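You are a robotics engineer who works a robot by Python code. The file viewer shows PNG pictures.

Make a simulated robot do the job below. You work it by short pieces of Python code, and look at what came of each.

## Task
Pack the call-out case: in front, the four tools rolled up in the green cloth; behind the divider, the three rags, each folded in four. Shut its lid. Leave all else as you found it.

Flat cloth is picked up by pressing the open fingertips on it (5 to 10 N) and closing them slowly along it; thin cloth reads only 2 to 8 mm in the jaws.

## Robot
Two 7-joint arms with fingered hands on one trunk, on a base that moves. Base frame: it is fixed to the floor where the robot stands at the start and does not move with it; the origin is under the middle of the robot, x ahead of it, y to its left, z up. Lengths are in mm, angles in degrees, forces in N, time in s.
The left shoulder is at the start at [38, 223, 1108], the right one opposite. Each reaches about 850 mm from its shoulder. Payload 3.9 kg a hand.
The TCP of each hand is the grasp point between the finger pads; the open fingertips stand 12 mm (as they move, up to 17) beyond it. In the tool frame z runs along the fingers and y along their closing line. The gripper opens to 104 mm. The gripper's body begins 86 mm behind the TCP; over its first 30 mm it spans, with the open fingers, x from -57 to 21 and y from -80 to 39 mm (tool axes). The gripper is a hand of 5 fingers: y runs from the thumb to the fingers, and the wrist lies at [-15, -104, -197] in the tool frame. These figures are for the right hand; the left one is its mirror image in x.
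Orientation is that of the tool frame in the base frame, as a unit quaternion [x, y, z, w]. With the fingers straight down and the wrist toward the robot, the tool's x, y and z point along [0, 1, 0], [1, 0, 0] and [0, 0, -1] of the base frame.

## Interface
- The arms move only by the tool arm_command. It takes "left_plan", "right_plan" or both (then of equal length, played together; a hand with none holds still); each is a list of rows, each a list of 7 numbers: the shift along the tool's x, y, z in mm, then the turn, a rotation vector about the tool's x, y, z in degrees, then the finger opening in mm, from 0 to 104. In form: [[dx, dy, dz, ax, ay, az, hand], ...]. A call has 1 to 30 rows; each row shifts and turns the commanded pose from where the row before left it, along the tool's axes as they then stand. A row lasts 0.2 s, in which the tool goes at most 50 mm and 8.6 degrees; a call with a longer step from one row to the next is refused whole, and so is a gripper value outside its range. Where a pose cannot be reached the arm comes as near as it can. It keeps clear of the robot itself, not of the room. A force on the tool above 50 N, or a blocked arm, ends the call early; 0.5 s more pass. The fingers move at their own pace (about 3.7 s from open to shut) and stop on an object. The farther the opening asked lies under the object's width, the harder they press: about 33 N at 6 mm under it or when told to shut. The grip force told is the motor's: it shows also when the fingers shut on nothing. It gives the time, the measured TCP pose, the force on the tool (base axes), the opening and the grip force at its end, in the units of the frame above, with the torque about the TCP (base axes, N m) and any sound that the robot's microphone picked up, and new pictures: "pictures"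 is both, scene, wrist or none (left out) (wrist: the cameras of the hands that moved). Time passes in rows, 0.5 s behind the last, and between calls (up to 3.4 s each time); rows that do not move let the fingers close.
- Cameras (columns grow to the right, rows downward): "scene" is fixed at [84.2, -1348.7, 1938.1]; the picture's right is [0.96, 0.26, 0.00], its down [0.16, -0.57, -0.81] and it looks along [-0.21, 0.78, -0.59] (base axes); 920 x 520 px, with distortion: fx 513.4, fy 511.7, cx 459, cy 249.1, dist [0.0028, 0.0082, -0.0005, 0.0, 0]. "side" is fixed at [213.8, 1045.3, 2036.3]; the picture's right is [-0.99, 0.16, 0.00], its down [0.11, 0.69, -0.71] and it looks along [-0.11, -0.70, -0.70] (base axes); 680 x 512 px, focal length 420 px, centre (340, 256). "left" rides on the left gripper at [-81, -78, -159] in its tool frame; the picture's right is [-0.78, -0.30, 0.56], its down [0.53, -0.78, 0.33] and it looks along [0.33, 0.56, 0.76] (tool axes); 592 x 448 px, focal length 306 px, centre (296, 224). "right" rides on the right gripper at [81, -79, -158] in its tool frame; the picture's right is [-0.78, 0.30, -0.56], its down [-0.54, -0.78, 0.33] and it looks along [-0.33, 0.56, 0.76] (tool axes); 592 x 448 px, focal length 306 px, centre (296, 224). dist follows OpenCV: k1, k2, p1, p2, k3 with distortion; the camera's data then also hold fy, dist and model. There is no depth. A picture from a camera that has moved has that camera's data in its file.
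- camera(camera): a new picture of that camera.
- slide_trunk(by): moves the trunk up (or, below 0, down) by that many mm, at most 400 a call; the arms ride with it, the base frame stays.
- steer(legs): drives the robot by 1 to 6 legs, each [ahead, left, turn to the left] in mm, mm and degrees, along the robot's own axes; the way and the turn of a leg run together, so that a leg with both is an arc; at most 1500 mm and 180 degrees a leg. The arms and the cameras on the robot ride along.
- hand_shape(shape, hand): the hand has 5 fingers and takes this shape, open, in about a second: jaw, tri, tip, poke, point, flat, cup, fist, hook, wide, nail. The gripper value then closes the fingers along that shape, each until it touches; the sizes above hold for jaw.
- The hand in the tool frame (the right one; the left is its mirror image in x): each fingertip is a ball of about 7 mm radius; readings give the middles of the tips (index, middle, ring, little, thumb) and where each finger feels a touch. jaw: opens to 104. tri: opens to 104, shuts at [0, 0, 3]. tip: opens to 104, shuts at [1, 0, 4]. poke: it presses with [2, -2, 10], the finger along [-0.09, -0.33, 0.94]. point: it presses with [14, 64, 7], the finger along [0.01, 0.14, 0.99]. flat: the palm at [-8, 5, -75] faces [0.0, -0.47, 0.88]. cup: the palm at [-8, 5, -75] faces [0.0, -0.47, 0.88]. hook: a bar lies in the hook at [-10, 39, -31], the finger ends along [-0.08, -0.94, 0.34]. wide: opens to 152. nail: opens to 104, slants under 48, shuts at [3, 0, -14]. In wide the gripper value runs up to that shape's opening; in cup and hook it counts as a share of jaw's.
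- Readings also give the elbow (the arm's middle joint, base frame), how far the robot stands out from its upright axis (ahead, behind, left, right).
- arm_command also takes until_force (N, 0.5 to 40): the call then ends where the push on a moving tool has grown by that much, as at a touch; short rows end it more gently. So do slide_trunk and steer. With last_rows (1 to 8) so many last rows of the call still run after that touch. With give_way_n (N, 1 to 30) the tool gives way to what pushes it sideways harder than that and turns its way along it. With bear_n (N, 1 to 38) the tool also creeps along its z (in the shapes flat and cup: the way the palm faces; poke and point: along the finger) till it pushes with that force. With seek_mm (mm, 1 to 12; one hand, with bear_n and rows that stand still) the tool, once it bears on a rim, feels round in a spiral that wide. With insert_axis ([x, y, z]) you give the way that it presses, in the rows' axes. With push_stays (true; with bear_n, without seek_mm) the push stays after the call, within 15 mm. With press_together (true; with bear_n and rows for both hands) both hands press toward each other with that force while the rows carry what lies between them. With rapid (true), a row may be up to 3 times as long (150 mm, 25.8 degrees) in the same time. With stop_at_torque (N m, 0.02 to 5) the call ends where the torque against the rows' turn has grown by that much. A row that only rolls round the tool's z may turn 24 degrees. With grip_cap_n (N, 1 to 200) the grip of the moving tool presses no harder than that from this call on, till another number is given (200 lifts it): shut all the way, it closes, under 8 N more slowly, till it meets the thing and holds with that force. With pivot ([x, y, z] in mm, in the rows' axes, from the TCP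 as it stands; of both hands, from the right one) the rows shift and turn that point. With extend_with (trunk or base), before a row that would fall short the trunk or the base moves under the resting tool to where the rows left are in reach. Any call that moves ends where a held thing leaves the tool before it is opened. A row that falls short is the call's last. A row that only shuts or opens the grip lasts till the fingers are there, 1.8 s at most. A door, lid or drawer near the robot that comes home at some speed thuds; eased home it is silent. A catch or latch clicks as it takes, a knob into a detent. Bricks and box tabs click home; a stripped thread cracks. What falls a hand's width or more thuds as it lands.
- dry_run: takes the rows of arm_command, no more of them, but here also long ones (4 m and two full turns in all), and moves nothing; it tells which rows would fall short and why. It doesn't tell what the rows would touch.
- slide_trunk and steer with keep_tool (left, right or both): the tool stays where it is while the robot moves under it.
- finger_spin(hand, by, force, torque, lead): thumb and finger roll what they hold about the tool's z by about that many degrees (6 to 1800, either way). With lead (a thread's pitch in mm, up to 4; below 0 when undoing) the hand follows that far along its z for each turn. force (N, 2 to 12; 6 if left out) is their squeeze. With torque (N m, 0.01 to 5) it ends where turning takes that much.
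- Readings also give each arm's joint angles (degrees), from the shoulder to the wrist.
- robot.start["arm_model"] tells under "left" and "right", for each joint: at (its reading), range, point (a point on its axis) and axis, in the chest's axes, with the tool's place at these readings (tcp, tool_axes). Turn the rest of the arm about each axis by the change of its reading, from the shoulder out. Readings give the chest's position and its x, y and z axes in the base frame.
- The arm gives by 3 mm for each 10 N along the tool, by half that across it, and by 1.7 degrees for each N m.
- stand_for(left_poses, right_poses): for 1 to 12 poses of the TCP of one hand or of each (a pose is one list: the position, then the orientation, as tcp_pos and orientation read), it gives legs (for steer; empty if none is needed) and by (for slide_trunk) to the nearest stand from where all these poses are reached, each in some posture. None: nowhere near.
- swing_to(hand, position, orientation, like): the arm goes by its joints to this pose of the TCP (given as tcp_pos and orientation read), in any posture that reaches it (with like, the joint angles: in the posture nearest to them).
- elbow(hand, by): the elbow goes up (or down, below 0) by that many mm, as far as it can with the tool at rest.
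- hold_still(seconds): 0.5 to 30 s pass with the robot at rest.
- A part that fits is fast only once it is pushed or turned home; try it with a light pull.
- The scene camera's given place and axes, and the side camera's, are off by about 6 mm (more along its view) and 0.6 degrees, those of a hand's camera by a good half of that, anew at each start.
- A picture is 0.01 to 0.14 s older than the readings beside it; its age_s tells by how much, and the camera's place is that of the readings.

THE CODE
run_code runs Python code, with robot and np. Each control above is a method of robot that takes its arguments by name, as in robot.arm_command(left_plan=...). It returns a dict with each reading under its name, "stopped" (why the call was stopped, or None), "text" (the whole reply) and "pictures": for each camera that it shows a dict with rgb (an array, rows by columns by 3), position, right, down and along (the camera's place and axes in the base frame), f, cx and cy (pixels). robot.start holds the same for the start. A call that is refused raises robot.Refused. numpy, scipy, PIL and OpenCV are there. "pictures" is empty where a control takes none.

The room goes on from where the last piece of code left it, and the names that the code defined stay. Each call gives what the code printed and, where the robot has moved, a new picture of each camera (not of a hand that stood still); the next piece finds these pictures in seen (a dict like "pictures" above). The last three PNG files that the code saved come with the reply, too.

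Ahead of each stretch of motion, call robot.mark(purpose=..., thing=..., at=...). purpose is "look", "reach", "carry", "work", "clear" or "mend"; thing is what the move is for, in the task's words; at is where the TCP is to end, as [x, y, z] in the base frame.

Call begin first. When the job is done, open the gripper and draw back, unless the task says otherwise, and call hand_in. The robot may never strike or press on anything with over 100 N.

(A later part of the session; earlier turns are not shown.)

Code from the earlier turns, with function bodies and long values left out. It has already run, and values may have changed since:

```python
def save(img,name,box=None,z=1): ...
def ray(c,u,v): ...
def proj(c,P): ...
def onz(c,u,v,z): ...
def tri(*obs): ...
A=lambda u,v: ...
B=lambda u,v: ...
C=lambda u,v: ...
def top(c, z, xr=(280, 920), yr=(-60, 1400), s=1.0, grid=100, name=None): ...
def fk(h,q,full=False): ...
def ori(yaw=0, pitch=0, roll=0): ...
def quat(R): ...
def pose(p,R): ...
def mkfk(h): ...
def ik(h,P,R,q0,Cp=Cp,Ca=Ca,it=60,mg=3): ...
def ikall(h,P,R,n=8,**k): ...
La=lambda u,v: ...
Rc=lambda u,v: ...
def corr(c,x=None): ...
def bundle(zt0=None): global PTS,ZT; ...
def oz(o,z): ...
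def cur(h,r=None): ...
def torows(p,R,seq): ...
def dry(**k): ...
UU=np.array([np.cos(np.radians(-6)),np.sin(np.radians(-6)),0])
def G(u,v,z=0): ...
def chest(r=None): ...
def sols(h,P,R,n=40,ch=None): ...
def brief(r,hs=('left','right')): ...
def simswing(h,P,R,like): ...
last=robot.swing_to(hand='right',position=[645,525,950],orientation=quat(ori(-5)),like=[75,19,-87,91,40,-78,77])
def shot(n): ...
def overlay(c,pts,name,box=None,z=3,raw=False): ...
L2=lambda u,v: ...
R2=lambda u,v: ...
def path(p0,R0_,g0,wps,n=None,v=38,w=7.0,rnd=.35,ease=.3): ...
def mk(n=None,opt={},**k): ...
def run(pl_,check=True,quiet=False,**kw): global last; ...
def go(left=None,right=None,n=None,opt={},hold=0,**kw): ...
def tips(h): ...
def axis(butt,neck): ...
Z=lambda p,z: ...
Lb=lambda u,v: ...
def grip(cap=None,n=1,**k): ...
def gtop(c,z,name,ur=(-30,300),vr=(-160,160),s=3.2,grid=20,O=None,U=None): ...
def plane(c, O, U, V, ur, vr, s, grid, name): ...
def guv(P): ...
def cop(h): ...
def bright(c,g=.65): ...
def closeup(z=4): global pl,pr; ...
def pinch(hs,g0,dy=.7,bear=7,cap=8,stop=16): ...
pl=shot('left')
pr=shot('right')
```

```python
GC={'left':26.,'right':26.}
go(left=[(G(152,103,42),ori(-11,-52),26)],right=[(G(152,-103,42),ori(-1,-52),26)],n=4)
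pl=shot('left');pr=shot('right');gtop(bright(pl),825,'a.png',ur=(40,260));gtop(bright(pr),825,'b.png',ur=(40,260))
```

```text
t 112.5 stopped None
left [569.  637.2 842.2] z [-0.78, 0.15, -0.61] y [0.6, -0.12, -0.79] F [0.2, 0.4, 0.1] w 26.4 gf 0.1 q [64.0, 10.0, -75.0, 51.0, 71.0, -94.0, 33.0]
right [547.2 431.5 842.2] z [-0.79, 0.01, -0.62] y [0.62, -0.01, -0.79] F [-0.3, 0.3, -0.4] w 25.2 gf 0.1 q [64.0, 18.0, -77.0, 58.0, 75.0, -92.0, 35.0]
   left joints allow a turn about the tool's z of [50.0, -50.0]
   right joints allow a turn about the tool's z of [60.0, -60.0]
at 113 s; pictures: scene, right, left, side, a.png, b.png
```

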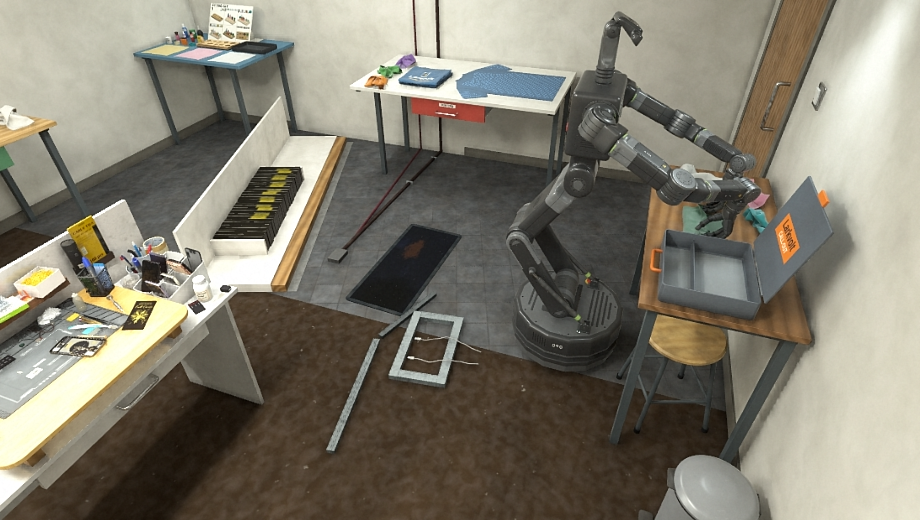

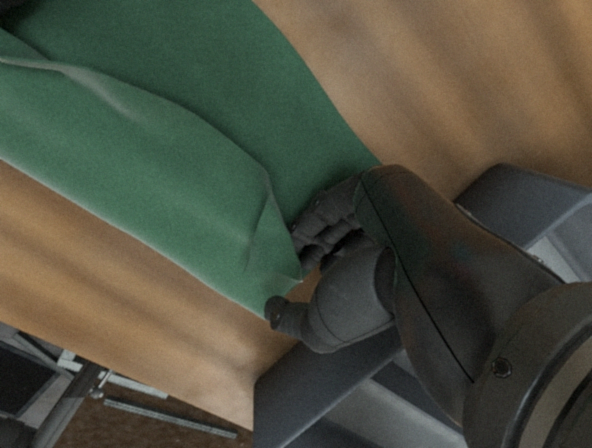

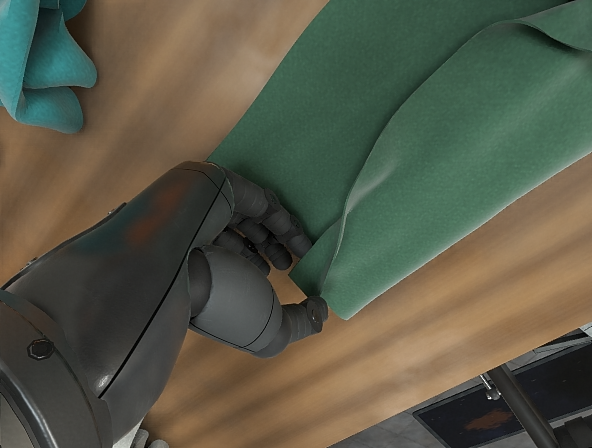

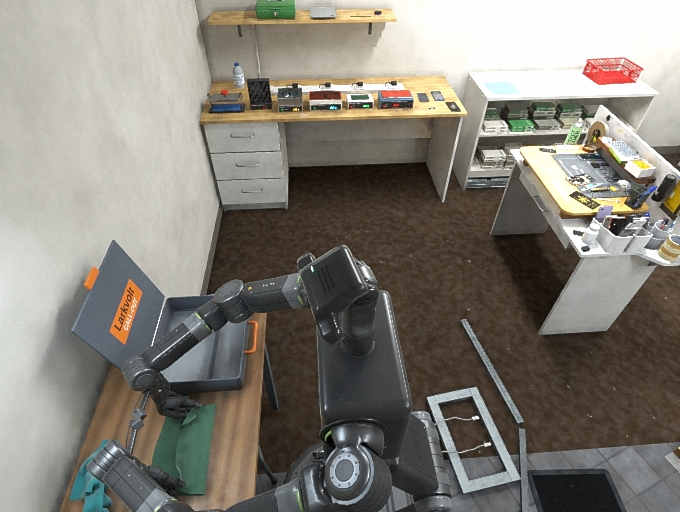

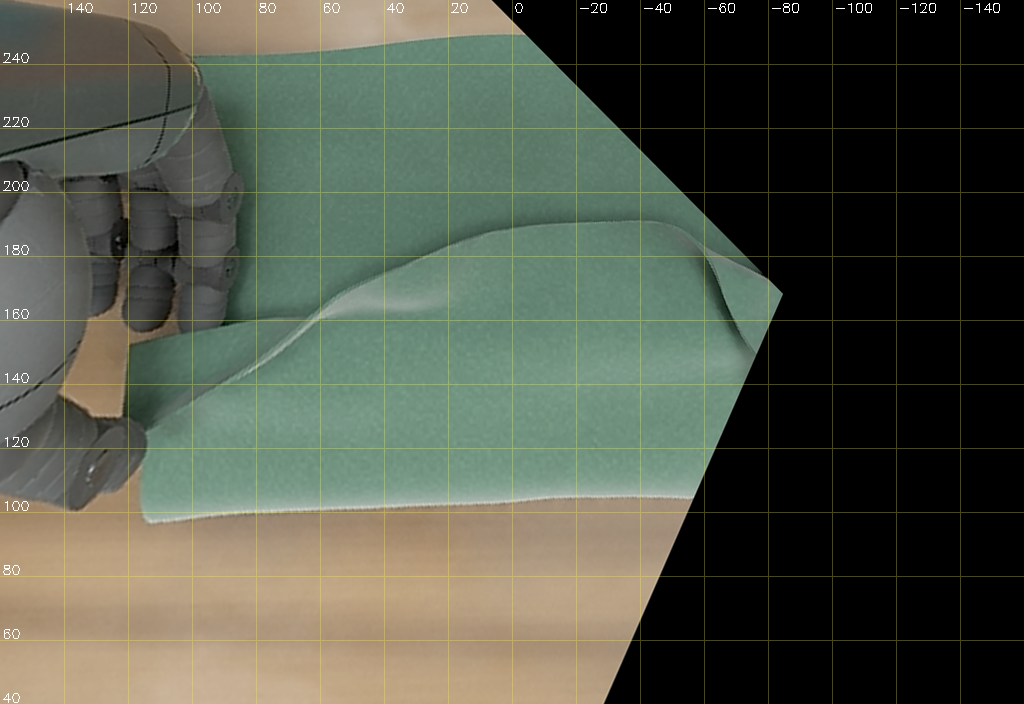

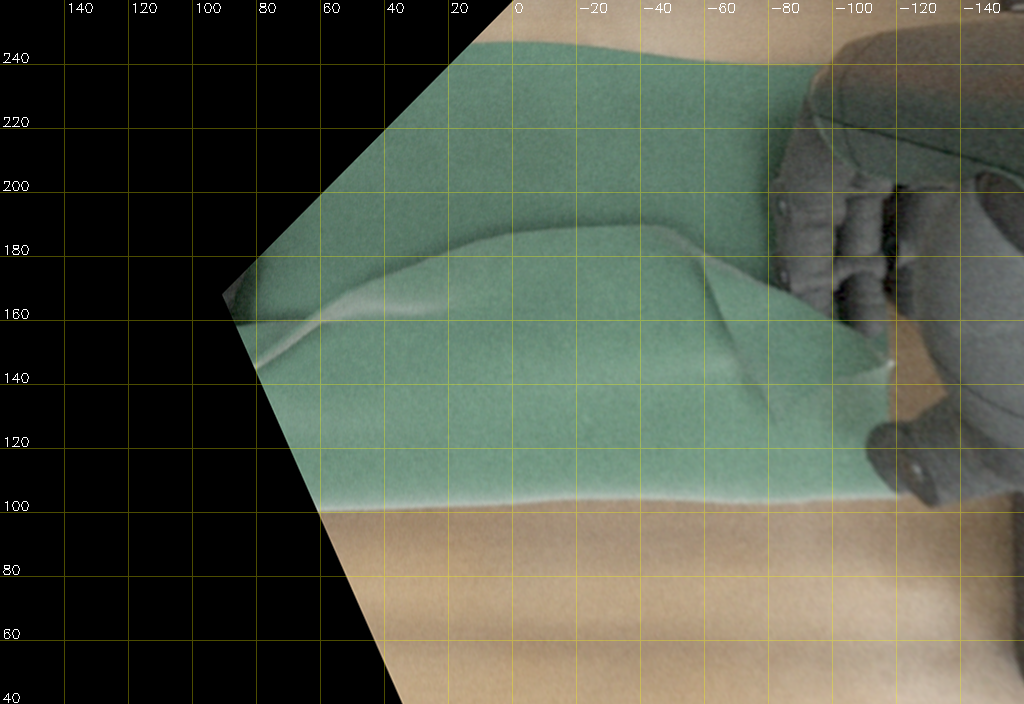

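```python
robot.mark(purpose='clear',thing='the green cloth',at=G(190,103,70).tolist())
go(left=[(G(188,103,40),ori(-12,-42),26,3),(G(200,100,60),ori(-15,-25),26,2.5),(G(180,95,85),ori(-20,-8),26,2.5)],right=[(G(188,-100,40),ori(0,-42),26,3),(G(200,-98,60),ori(3,-25),26,2.5),(G(180,-95,85),ori(8,-8),26,2.5)])
pl=shot('left');pr=shot('right');gtop(bright(pl),815,'a.png',ur=(40,280));gtop(bright(pr),815,'b.png',ur=(40,280))
```

```text
t 114.9 stopped None
left [596.4 625.1 884.9] z [-0.13, 0.04, -0.99] y [0.93, -0.34, -0.13] F [-0.3, 0.3, 0.3] w 26.4 gf 0.0 q [61.0, 31.0, -78.0, 98.0, 42.0, -71.0, 54.0]
right [577.3 437.  885.3] z [-0.14, -0.02, -0.99] y [0.98, 0.14, -0.14] F [0.0, 0.6, -0.5] w 25.2 gf 0.1 q [62.0, 37.0, -79.0, 102.0, 43.0, -70.0, 55.0]
   left joints allow a turn about the tool's z of [130.0, -150.0]
   right joints allow a turn about the tool's z of [150.0, -150.0]
at 115 s; pictures: scene, right, left, side, a.png, b.png
```

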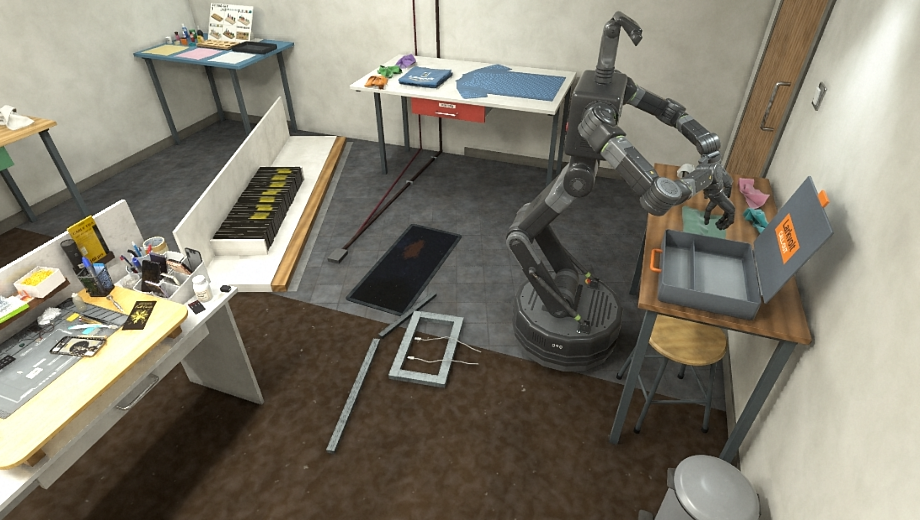

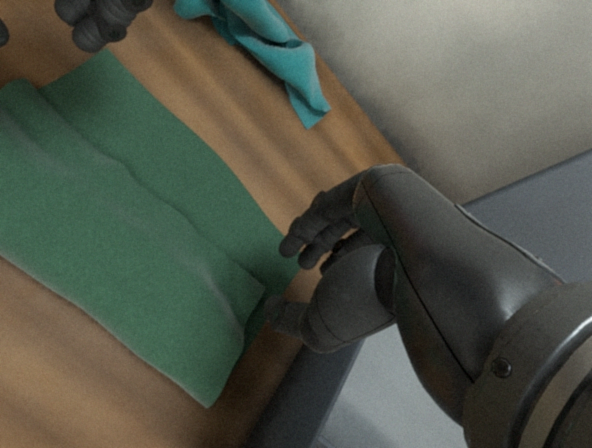

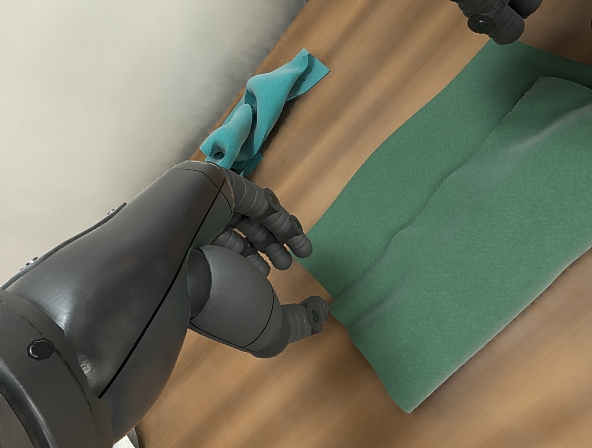

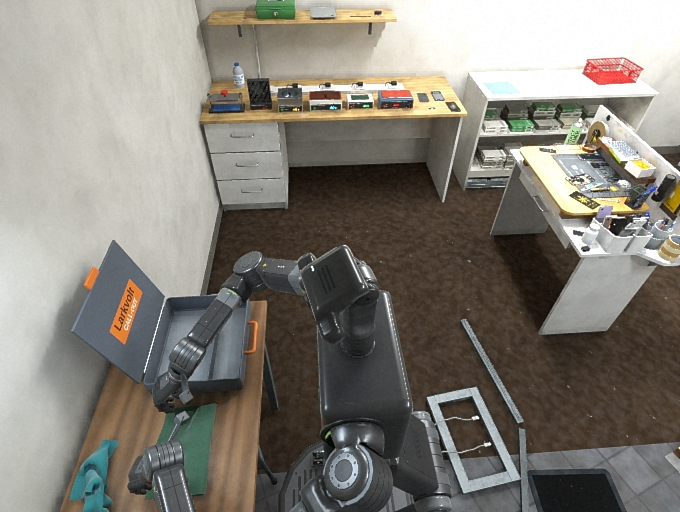

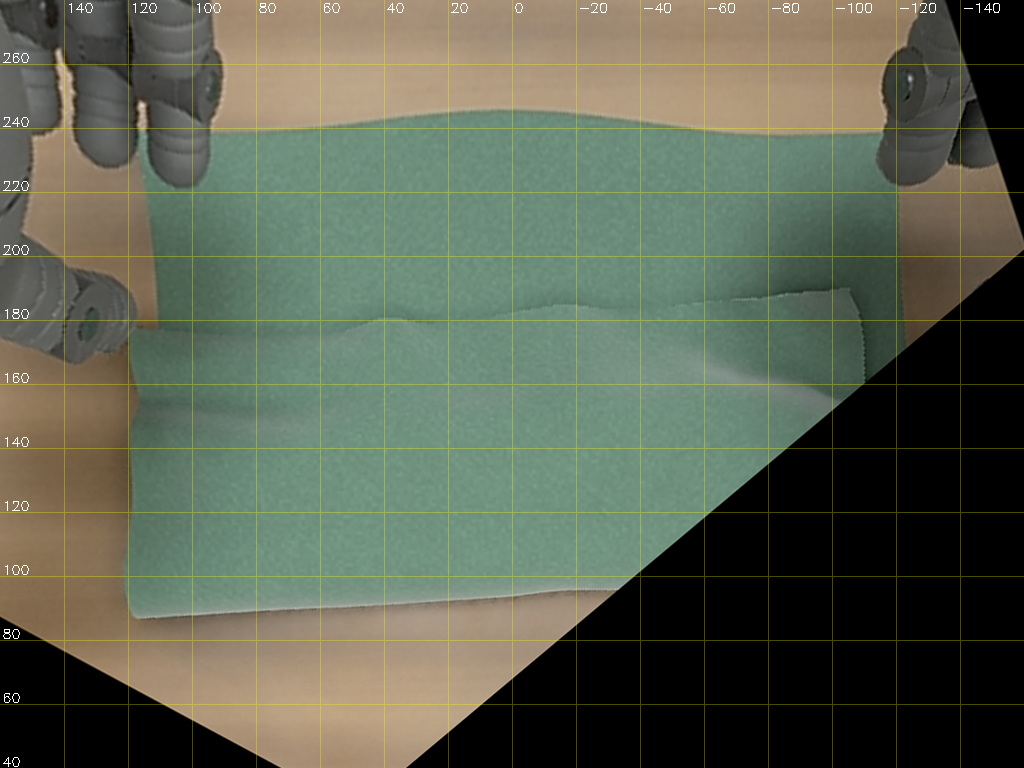

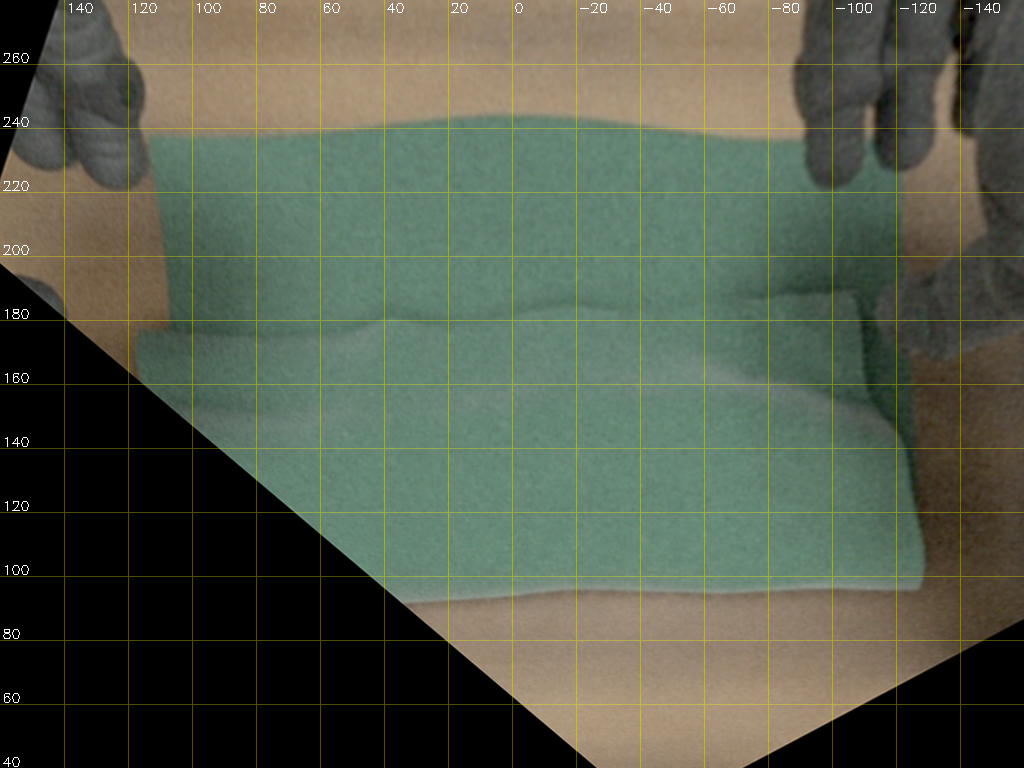

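```python
RLc,RRc=ori(-49,0),ori(37,0);GC={'left':14.,'right':14.}
robot.mark(purpose='work',thing='the four tools rolled up in the green cloth',at=G(128,56,33).tolist())
go(left=[(G(135,62,60),RLc,14),(G(128,56,38),RLc,14,2)],right=[(G(138,-64,60),RRc,14),(G(132,-58,38),RRc,14,2)],quiet=True)
rows=[[0,0,0,0,0,0,14]]*5
run({'left':rows,'right':rows},check=False,bear_n=2)
print(guv(tips('left')),guv(tips('right')),cop('left'),cop('right'))
```

```text
t 118.1 stopped None
left [540.  593.2 834.4] z [0.0, 0.0, -1.0] y [0.66, -0.75, -0.0] F [-0.1, -0.2, 0.2] w 13.2 gf 0.1 q [55.0, 35.0, -85.0, 103.0, 39.0, -50.0, 33.0]
right [531.8 478.4 833. ] z [-0.0, -0.0, -1.0] y [0.8, 0.6, -0.0] F [0.0, 0.5, -0.1] w 14.0 gf 0.1 q [56.0, 41.0, -86.0, 105.0, 40.0, -47.0, 34.0]
   left joints allow a turn about the tool's z of [180.0, -150.0]
   right joints allow a turn about the tool's z of [150.0, -190.0]
   left_mean force [-0.01, -0.02, 0.19]
   right_mean force [-0.08, 0.4, -0.2]
[[134.   43.   30.2]
 [145.2  55.4  29.5]
 [157.1  66.4  34.8]
 [168.8  75.7  46.7]
 [115.7  67.   31.3]] [[137.9 -44.7  28.7]
 [148.7 -57.5  29.4]
 [160.7 -67.9  32.5]
 [172.2 -76.6  44.9]
 [120.7 -68.7  29.9]] [ 110.  -117.7] [582.3 316.1]
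at 118 s; pictures: scene, right, left, side
```

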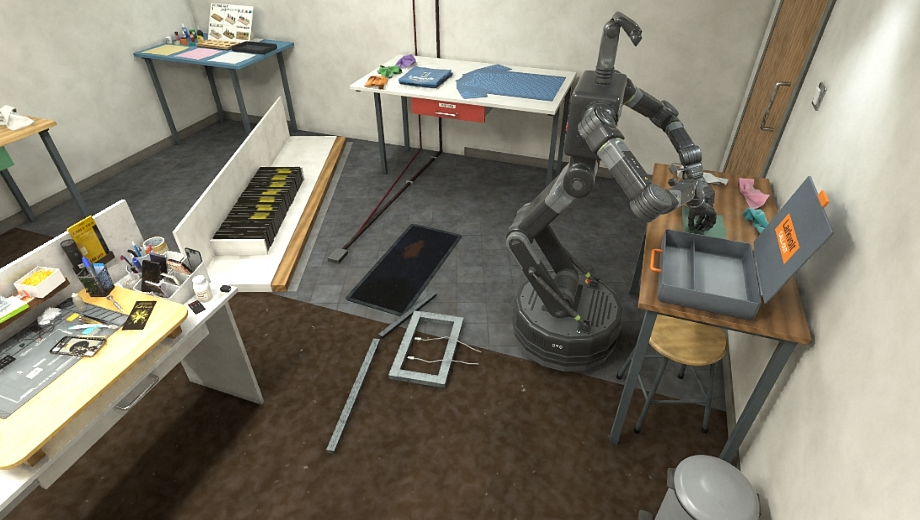

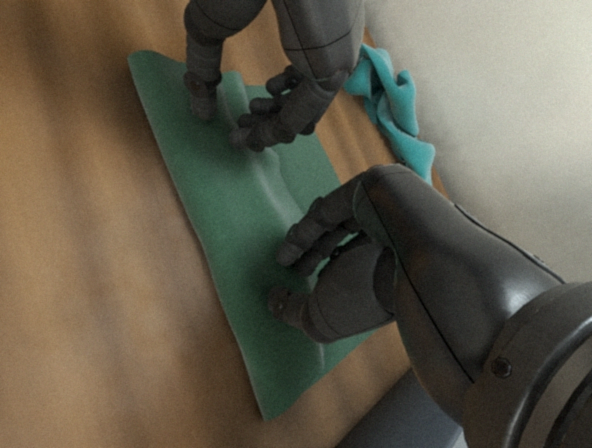

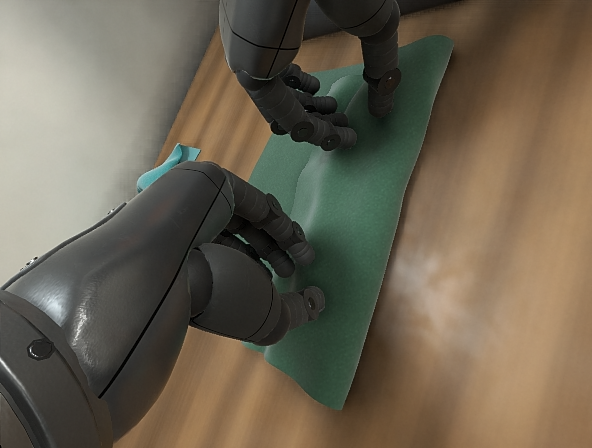

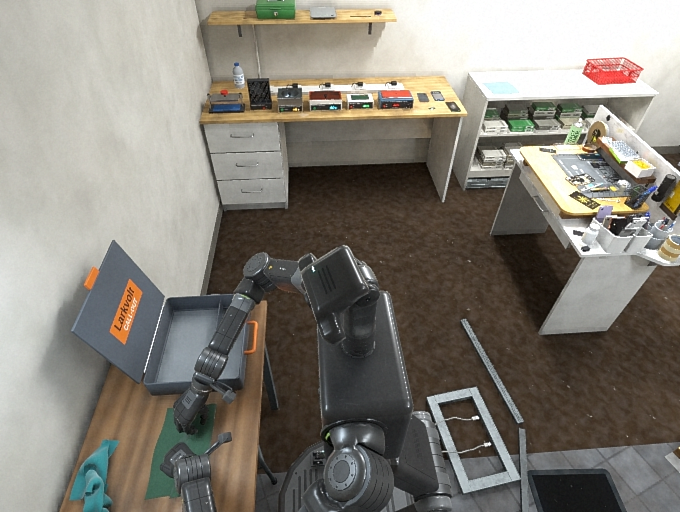

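```python
pL,RL=cur('left');pR,RR=cur('right')
p=mk(left=[(pL+[0,0,-2.5],RL,14,3),(pL+[0,0,-2.5]-30*UU,RL,14,6)],right=[(pR+[0,0,-2],RR,14,3),(pR+[0,0,-2]-30*UU,RR,14,6)],opt=dict(ease=0,rnd=.1))
run(p,bear_n=2)
print(guv(tips('left')),guv(tips('right')))
pl=shot('left');pr=shot('right');gtop(bright(pl),812,'a.png',ur=(20,280));gtop(bright(pr),812,'b.png',ur=(20,280))
```

```text
t 120.5 stopped None
left [510.  597.1 829.8] z [0.0, 0.0, -1.0] y [0.66, -0.75, -0.0] F [0.0, -0.3, 1.9] w 12.4 gf 0.0 q [52.0, 36.0, -85.0, 108.0, 34.0, -52.0, 37.0]
right [502.4 482.2 830. ] z [0.0, -0.0, -1.0] y [0.8, 0.6, 0.0] F [0.4, 0.3, 2.3] w 14.8 gf 0.0 q [52.0, 42.0, -85.0, 110.0, 34.0, -49.0, 38.0]
   left joints allow a turn about the tool's z of [190.0, -90.0]
   right joints allow a turn about the tool's z of [90.0, -200.0]
   left_touch [None, [14.7, 10.6, 11.8], None, None, None]
   right_touch [[9.2, 15.4, 11.0], None, None, None, None]
[[101.9  44.7  26.9]
 [114.7  55.9  25.4]
 [124.6  68.9  29.9]
 [136.1  78.4  42.3]
 [ 88.2  66.   26.5]] [[108.3 -44.   25.8]
 [119.1 -56.8  26.4]
 [131.1 -67.2  29.6]
 [142.5 -75.9  42. ]
 [ 90.2 -69.5  26.6]]
at 121 s; pictures: scene, right, left, side, a.png, b.png
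```

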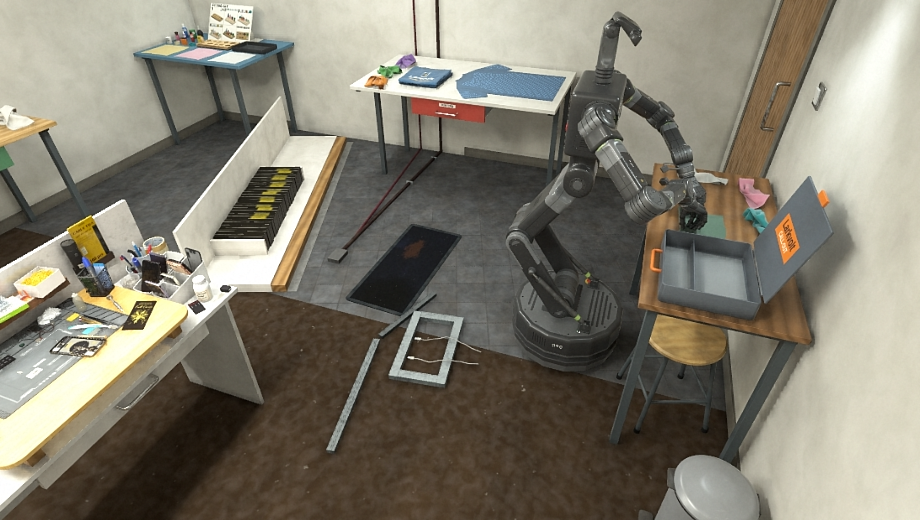

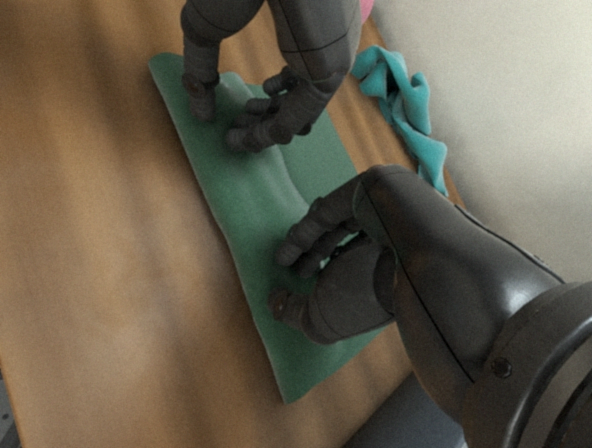

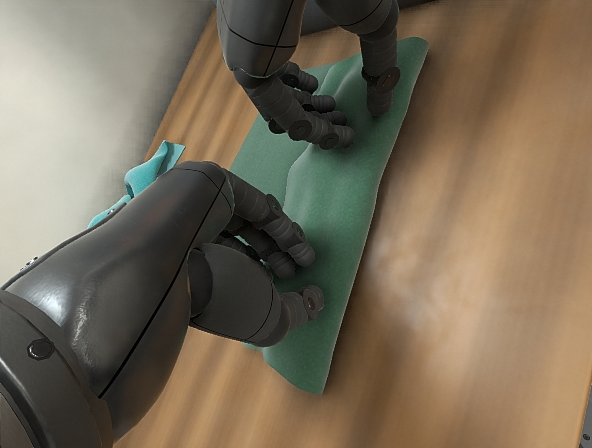

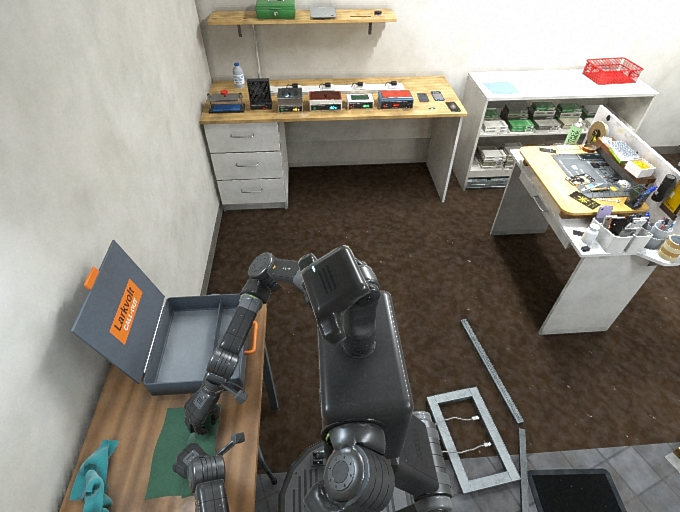

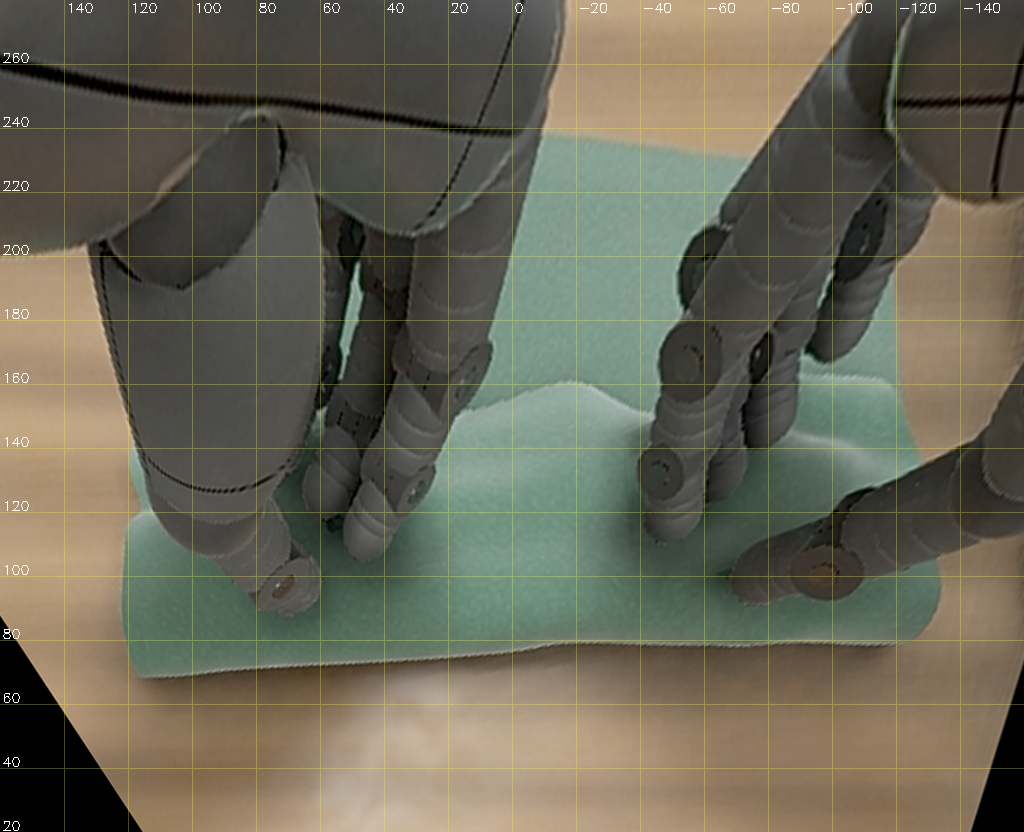

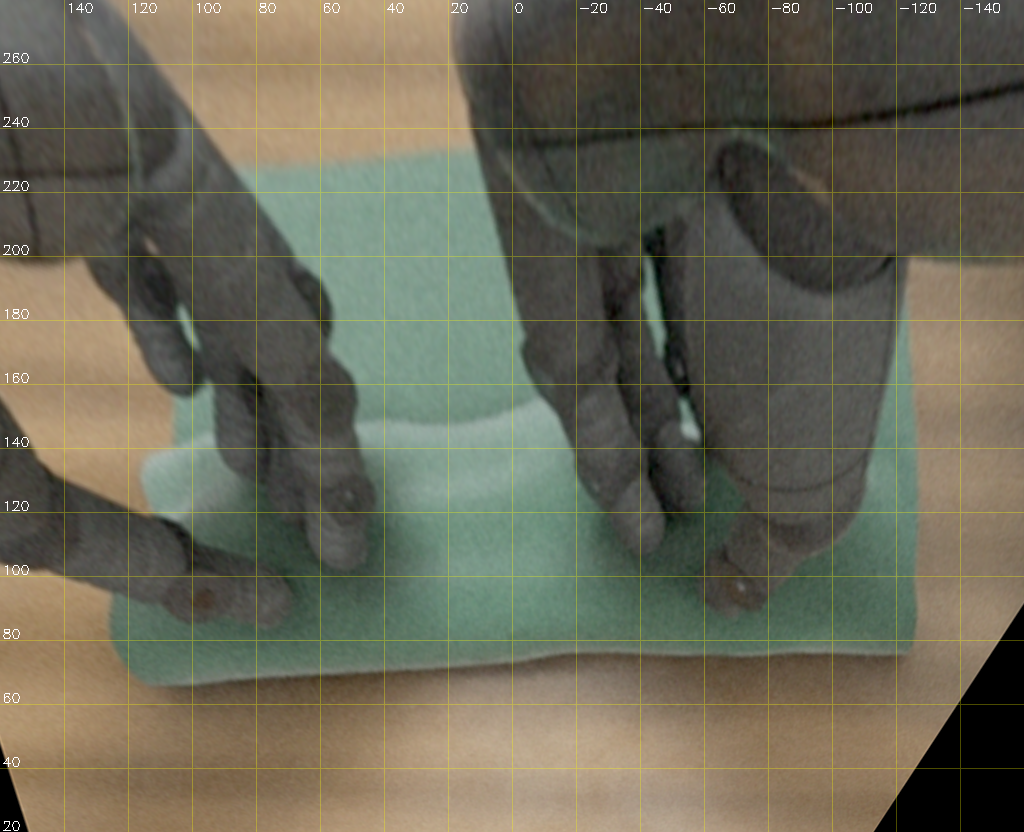

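```python
pL,RL=cur('left');pR,RR=cur('right')
p=mk(left=[(pL-22*UU,RL,14,5)],right=[(pR-26*UU,RR,14,5)],opt=dict(ease=0))
run(p,bear_n=1.5)
print(guv(tips('left')),guv(tips('right')))
pL,RL=cur('left');pR,RR=cur('right')
robot.mark(purpose='reach',thing='the green cloth',at=G(215,90,40).tolist())
RLc,RRc=ori(-16,0),ori(4,0)
go(left=[(pL+[0,0,30],RL,14,2),(G(140,85,78),ori(-28),46,3),(G(200,92,65),RLc,46,3)],right=[(pR+[0,0,30],RR,14,2),(G(140,-88,78),ori(16),46,3),(G(200,-94,65),RRc,46,3)])
pl=shot('left');pr=shot('right');gtop(bright(pl),812,'a.png',ur=(20,280));gtop(bright(pr),812,'b.png',ur=(20,280));gtop(bright(pl),801.5,'c.png',ur=(160,280))
```

```text
t 122.3 stopped None
left [488.2 598.6 830.4] z [0.0, 0.0, -1.0] y [0.66, -0.75, 0.0] F [0.7, 0.2, 4.4] w 13.6 gf 0.1 q [50.0, 38.0, -84.0, 112.0, 30.0, -54.0, 39.0]
right [475.4 485.2 830.3] z [-0.0, -0.0, -1.0] y [0.8, 0.6, -0.0] F [0.1, 0.7, 2.0] w 15.2 gf 0.0 q [50.0, 44.0, -85.0, 115.0, 30.0, -52.0, 41.0]
   left joints allow a turn about the tool's z of [200.0, -100.0]
   right joints allow a turn about the tool's z of [80.0, -210.0]
   left_touch [[-9.8, 14.1, 11.9], None, None, None, None]
[[ 81.2  43.3  26.5]
 [ 93.2  55.2  27.1]
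 [104.3  66.6  31.3]
 [116.5  76.3  42.4]
 [ 64.1  67.1  27.9]] [[ 81.1 -43.9  26.1]
 [ 92.6 -56.4  26.6]
 [103.9 -67.1  29.8]
 [115.4 -75.8  42.2]
 [ 63.  -69.4  26.9]]
t 124.7 stopped None
left [615.7 620.5 862. ] z [0.0, 0.01, -1.0] y [0.96, -0.28, -0.0] F [-0.1, -0.1, 0.2] w 44.4 gf 0.1 q [54.0, 30.0, -75.0, 97.0, 28.0, -68.0, 58.0]
right [596.8 434.4 864.1] z [-0.0, -0.0, -1.0] y [1.0, 0.06, -0.0] F [0.1, 0.6, 0.1] w 44.8 gf 0.0 q [54.0, 36.0, -75.0, 101.0, 29.0, -67.0, 60.0]
   left joints allow a turn about the tool's z of [140.0, -140.0]
   right joints allow a turn about the tool's z of [140.0, -190.0]
at 125 s; pictures: scene, right, left, side, a.png, b.png, c.png
```

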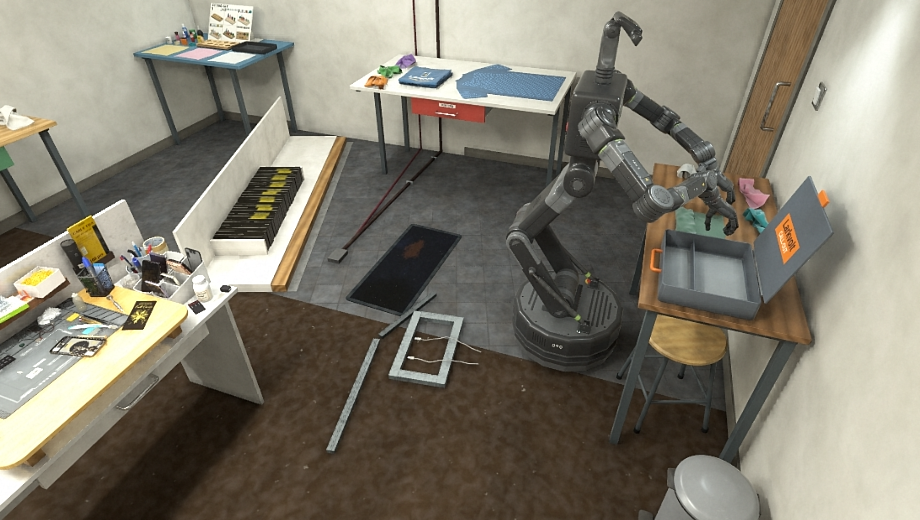

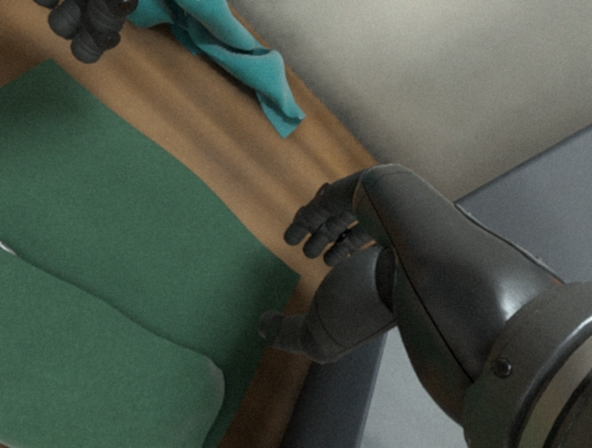

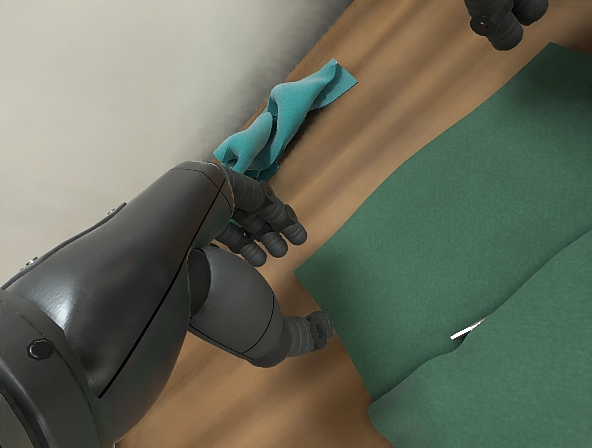

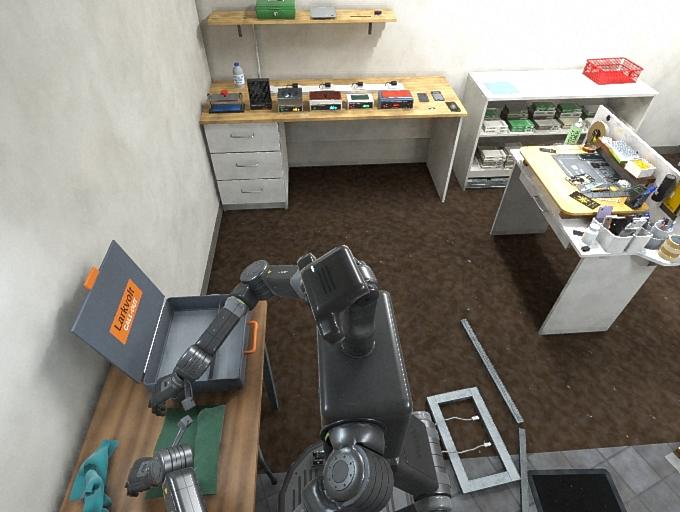

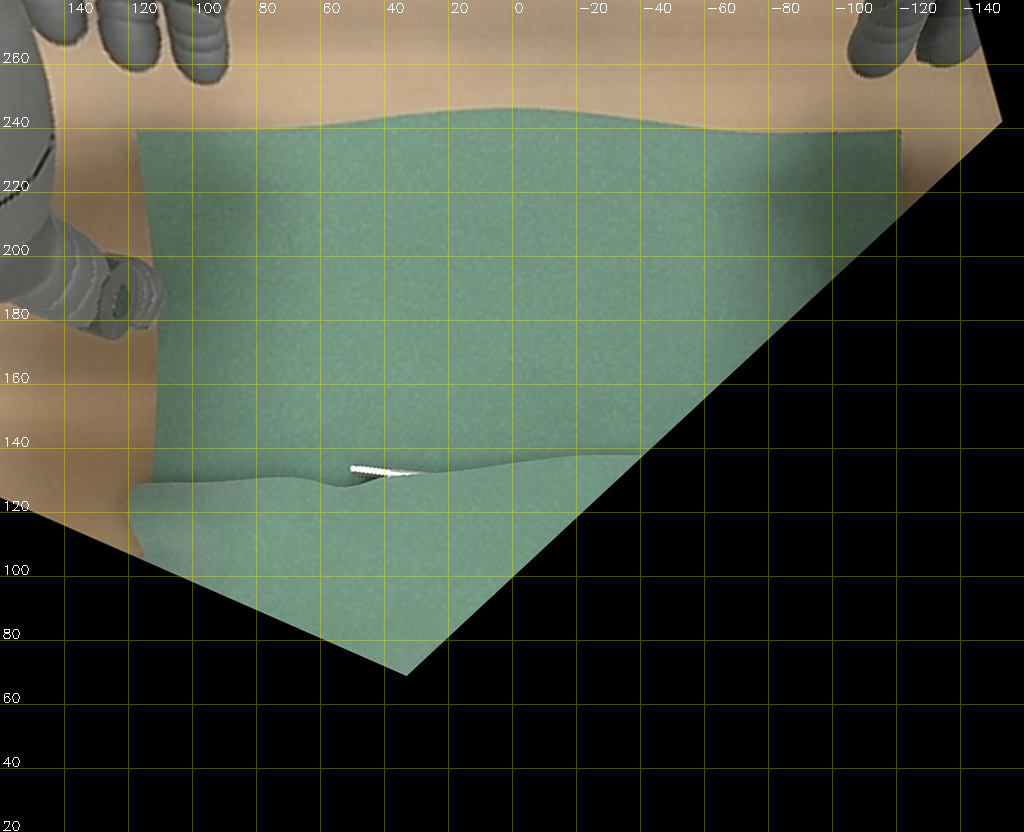

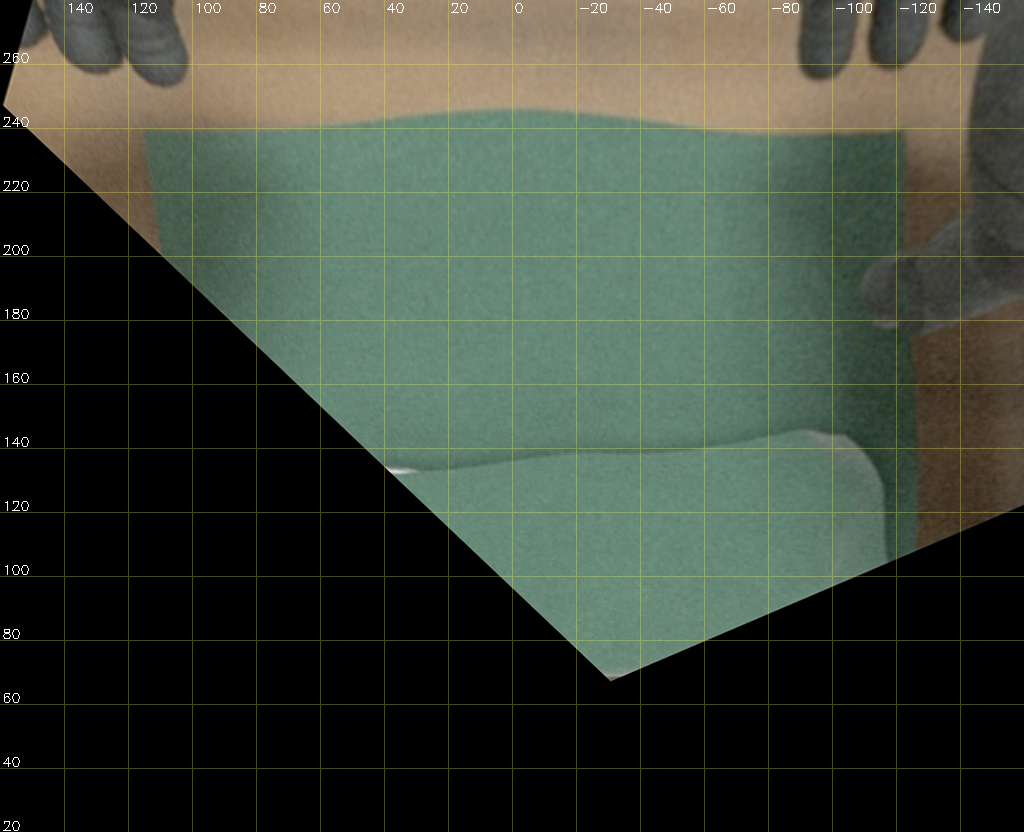

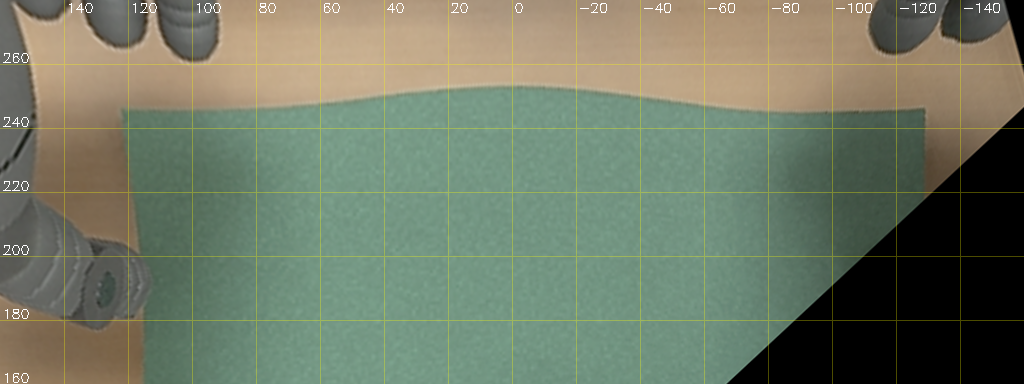

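```python
GC={'left':46.,'right':46.}
go(left=[(G(210,91,30),RLc,46),(G(210,91,16),RLc,46,1.5)],right=[(G(209,-96,30),RRc,46),(G(209,-96,16),RRc,46,1.5)],quiet=True)
robot.mark(purpose='work',thing='the green cloth',at=G(205,91,12).tolist())
pinch(['left','right'],46,dy=-.5)
closeup()
```

```text
t 129.8 stopped stopped in row 1 (left hand): the held thing left the tool; the commanded pose is now the measured one
left [624.4 617.4 812.6] z [0.0, -0.01, -1.0] y [0.96, -0.28, 0.01] F [0.4, -1.1, 2.9] w 6.4 gf 0.0 q [50.0, 27.0, -75.0, 89.0, 24.0, -60.0, 58.0]
right [602.9 435.4 811.9] z [0.01, 0.0, -1.0] y [1.0, 0.08, 0.01] F [0.1, 1.2, 1.6] w 11.6 gf 8.2 q [50.0, 34.0, -77.0, 93.0, 24.0, -59.0, 61.0]
   left joints allow a turn about the tool's z of [120.0, -120.0]
   right joints allow a turn about the tool's z of [140.0, -40.0]
first part: stopped in row 11 (left hand): the held thing left the tool; the commanded pose is now the measured one
left [[-6.1, 9.2, 4.2], [11.0, 13.2, 3.8], [26.8, 8.2, -0.6], [42.4, 9.7, -12.4], [-0.9, -10.4, 2.5]]
right [[6.1, 9.9, 2.9], [-11.4, 12.1, 2.9], [-27.7, 9.0, -0.6], [-42.8, 10.7, -11.7], [2.2, -4.5, 0.0]]
at 130 s; pictures: scene, right, left, side, a.png, b.png
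```

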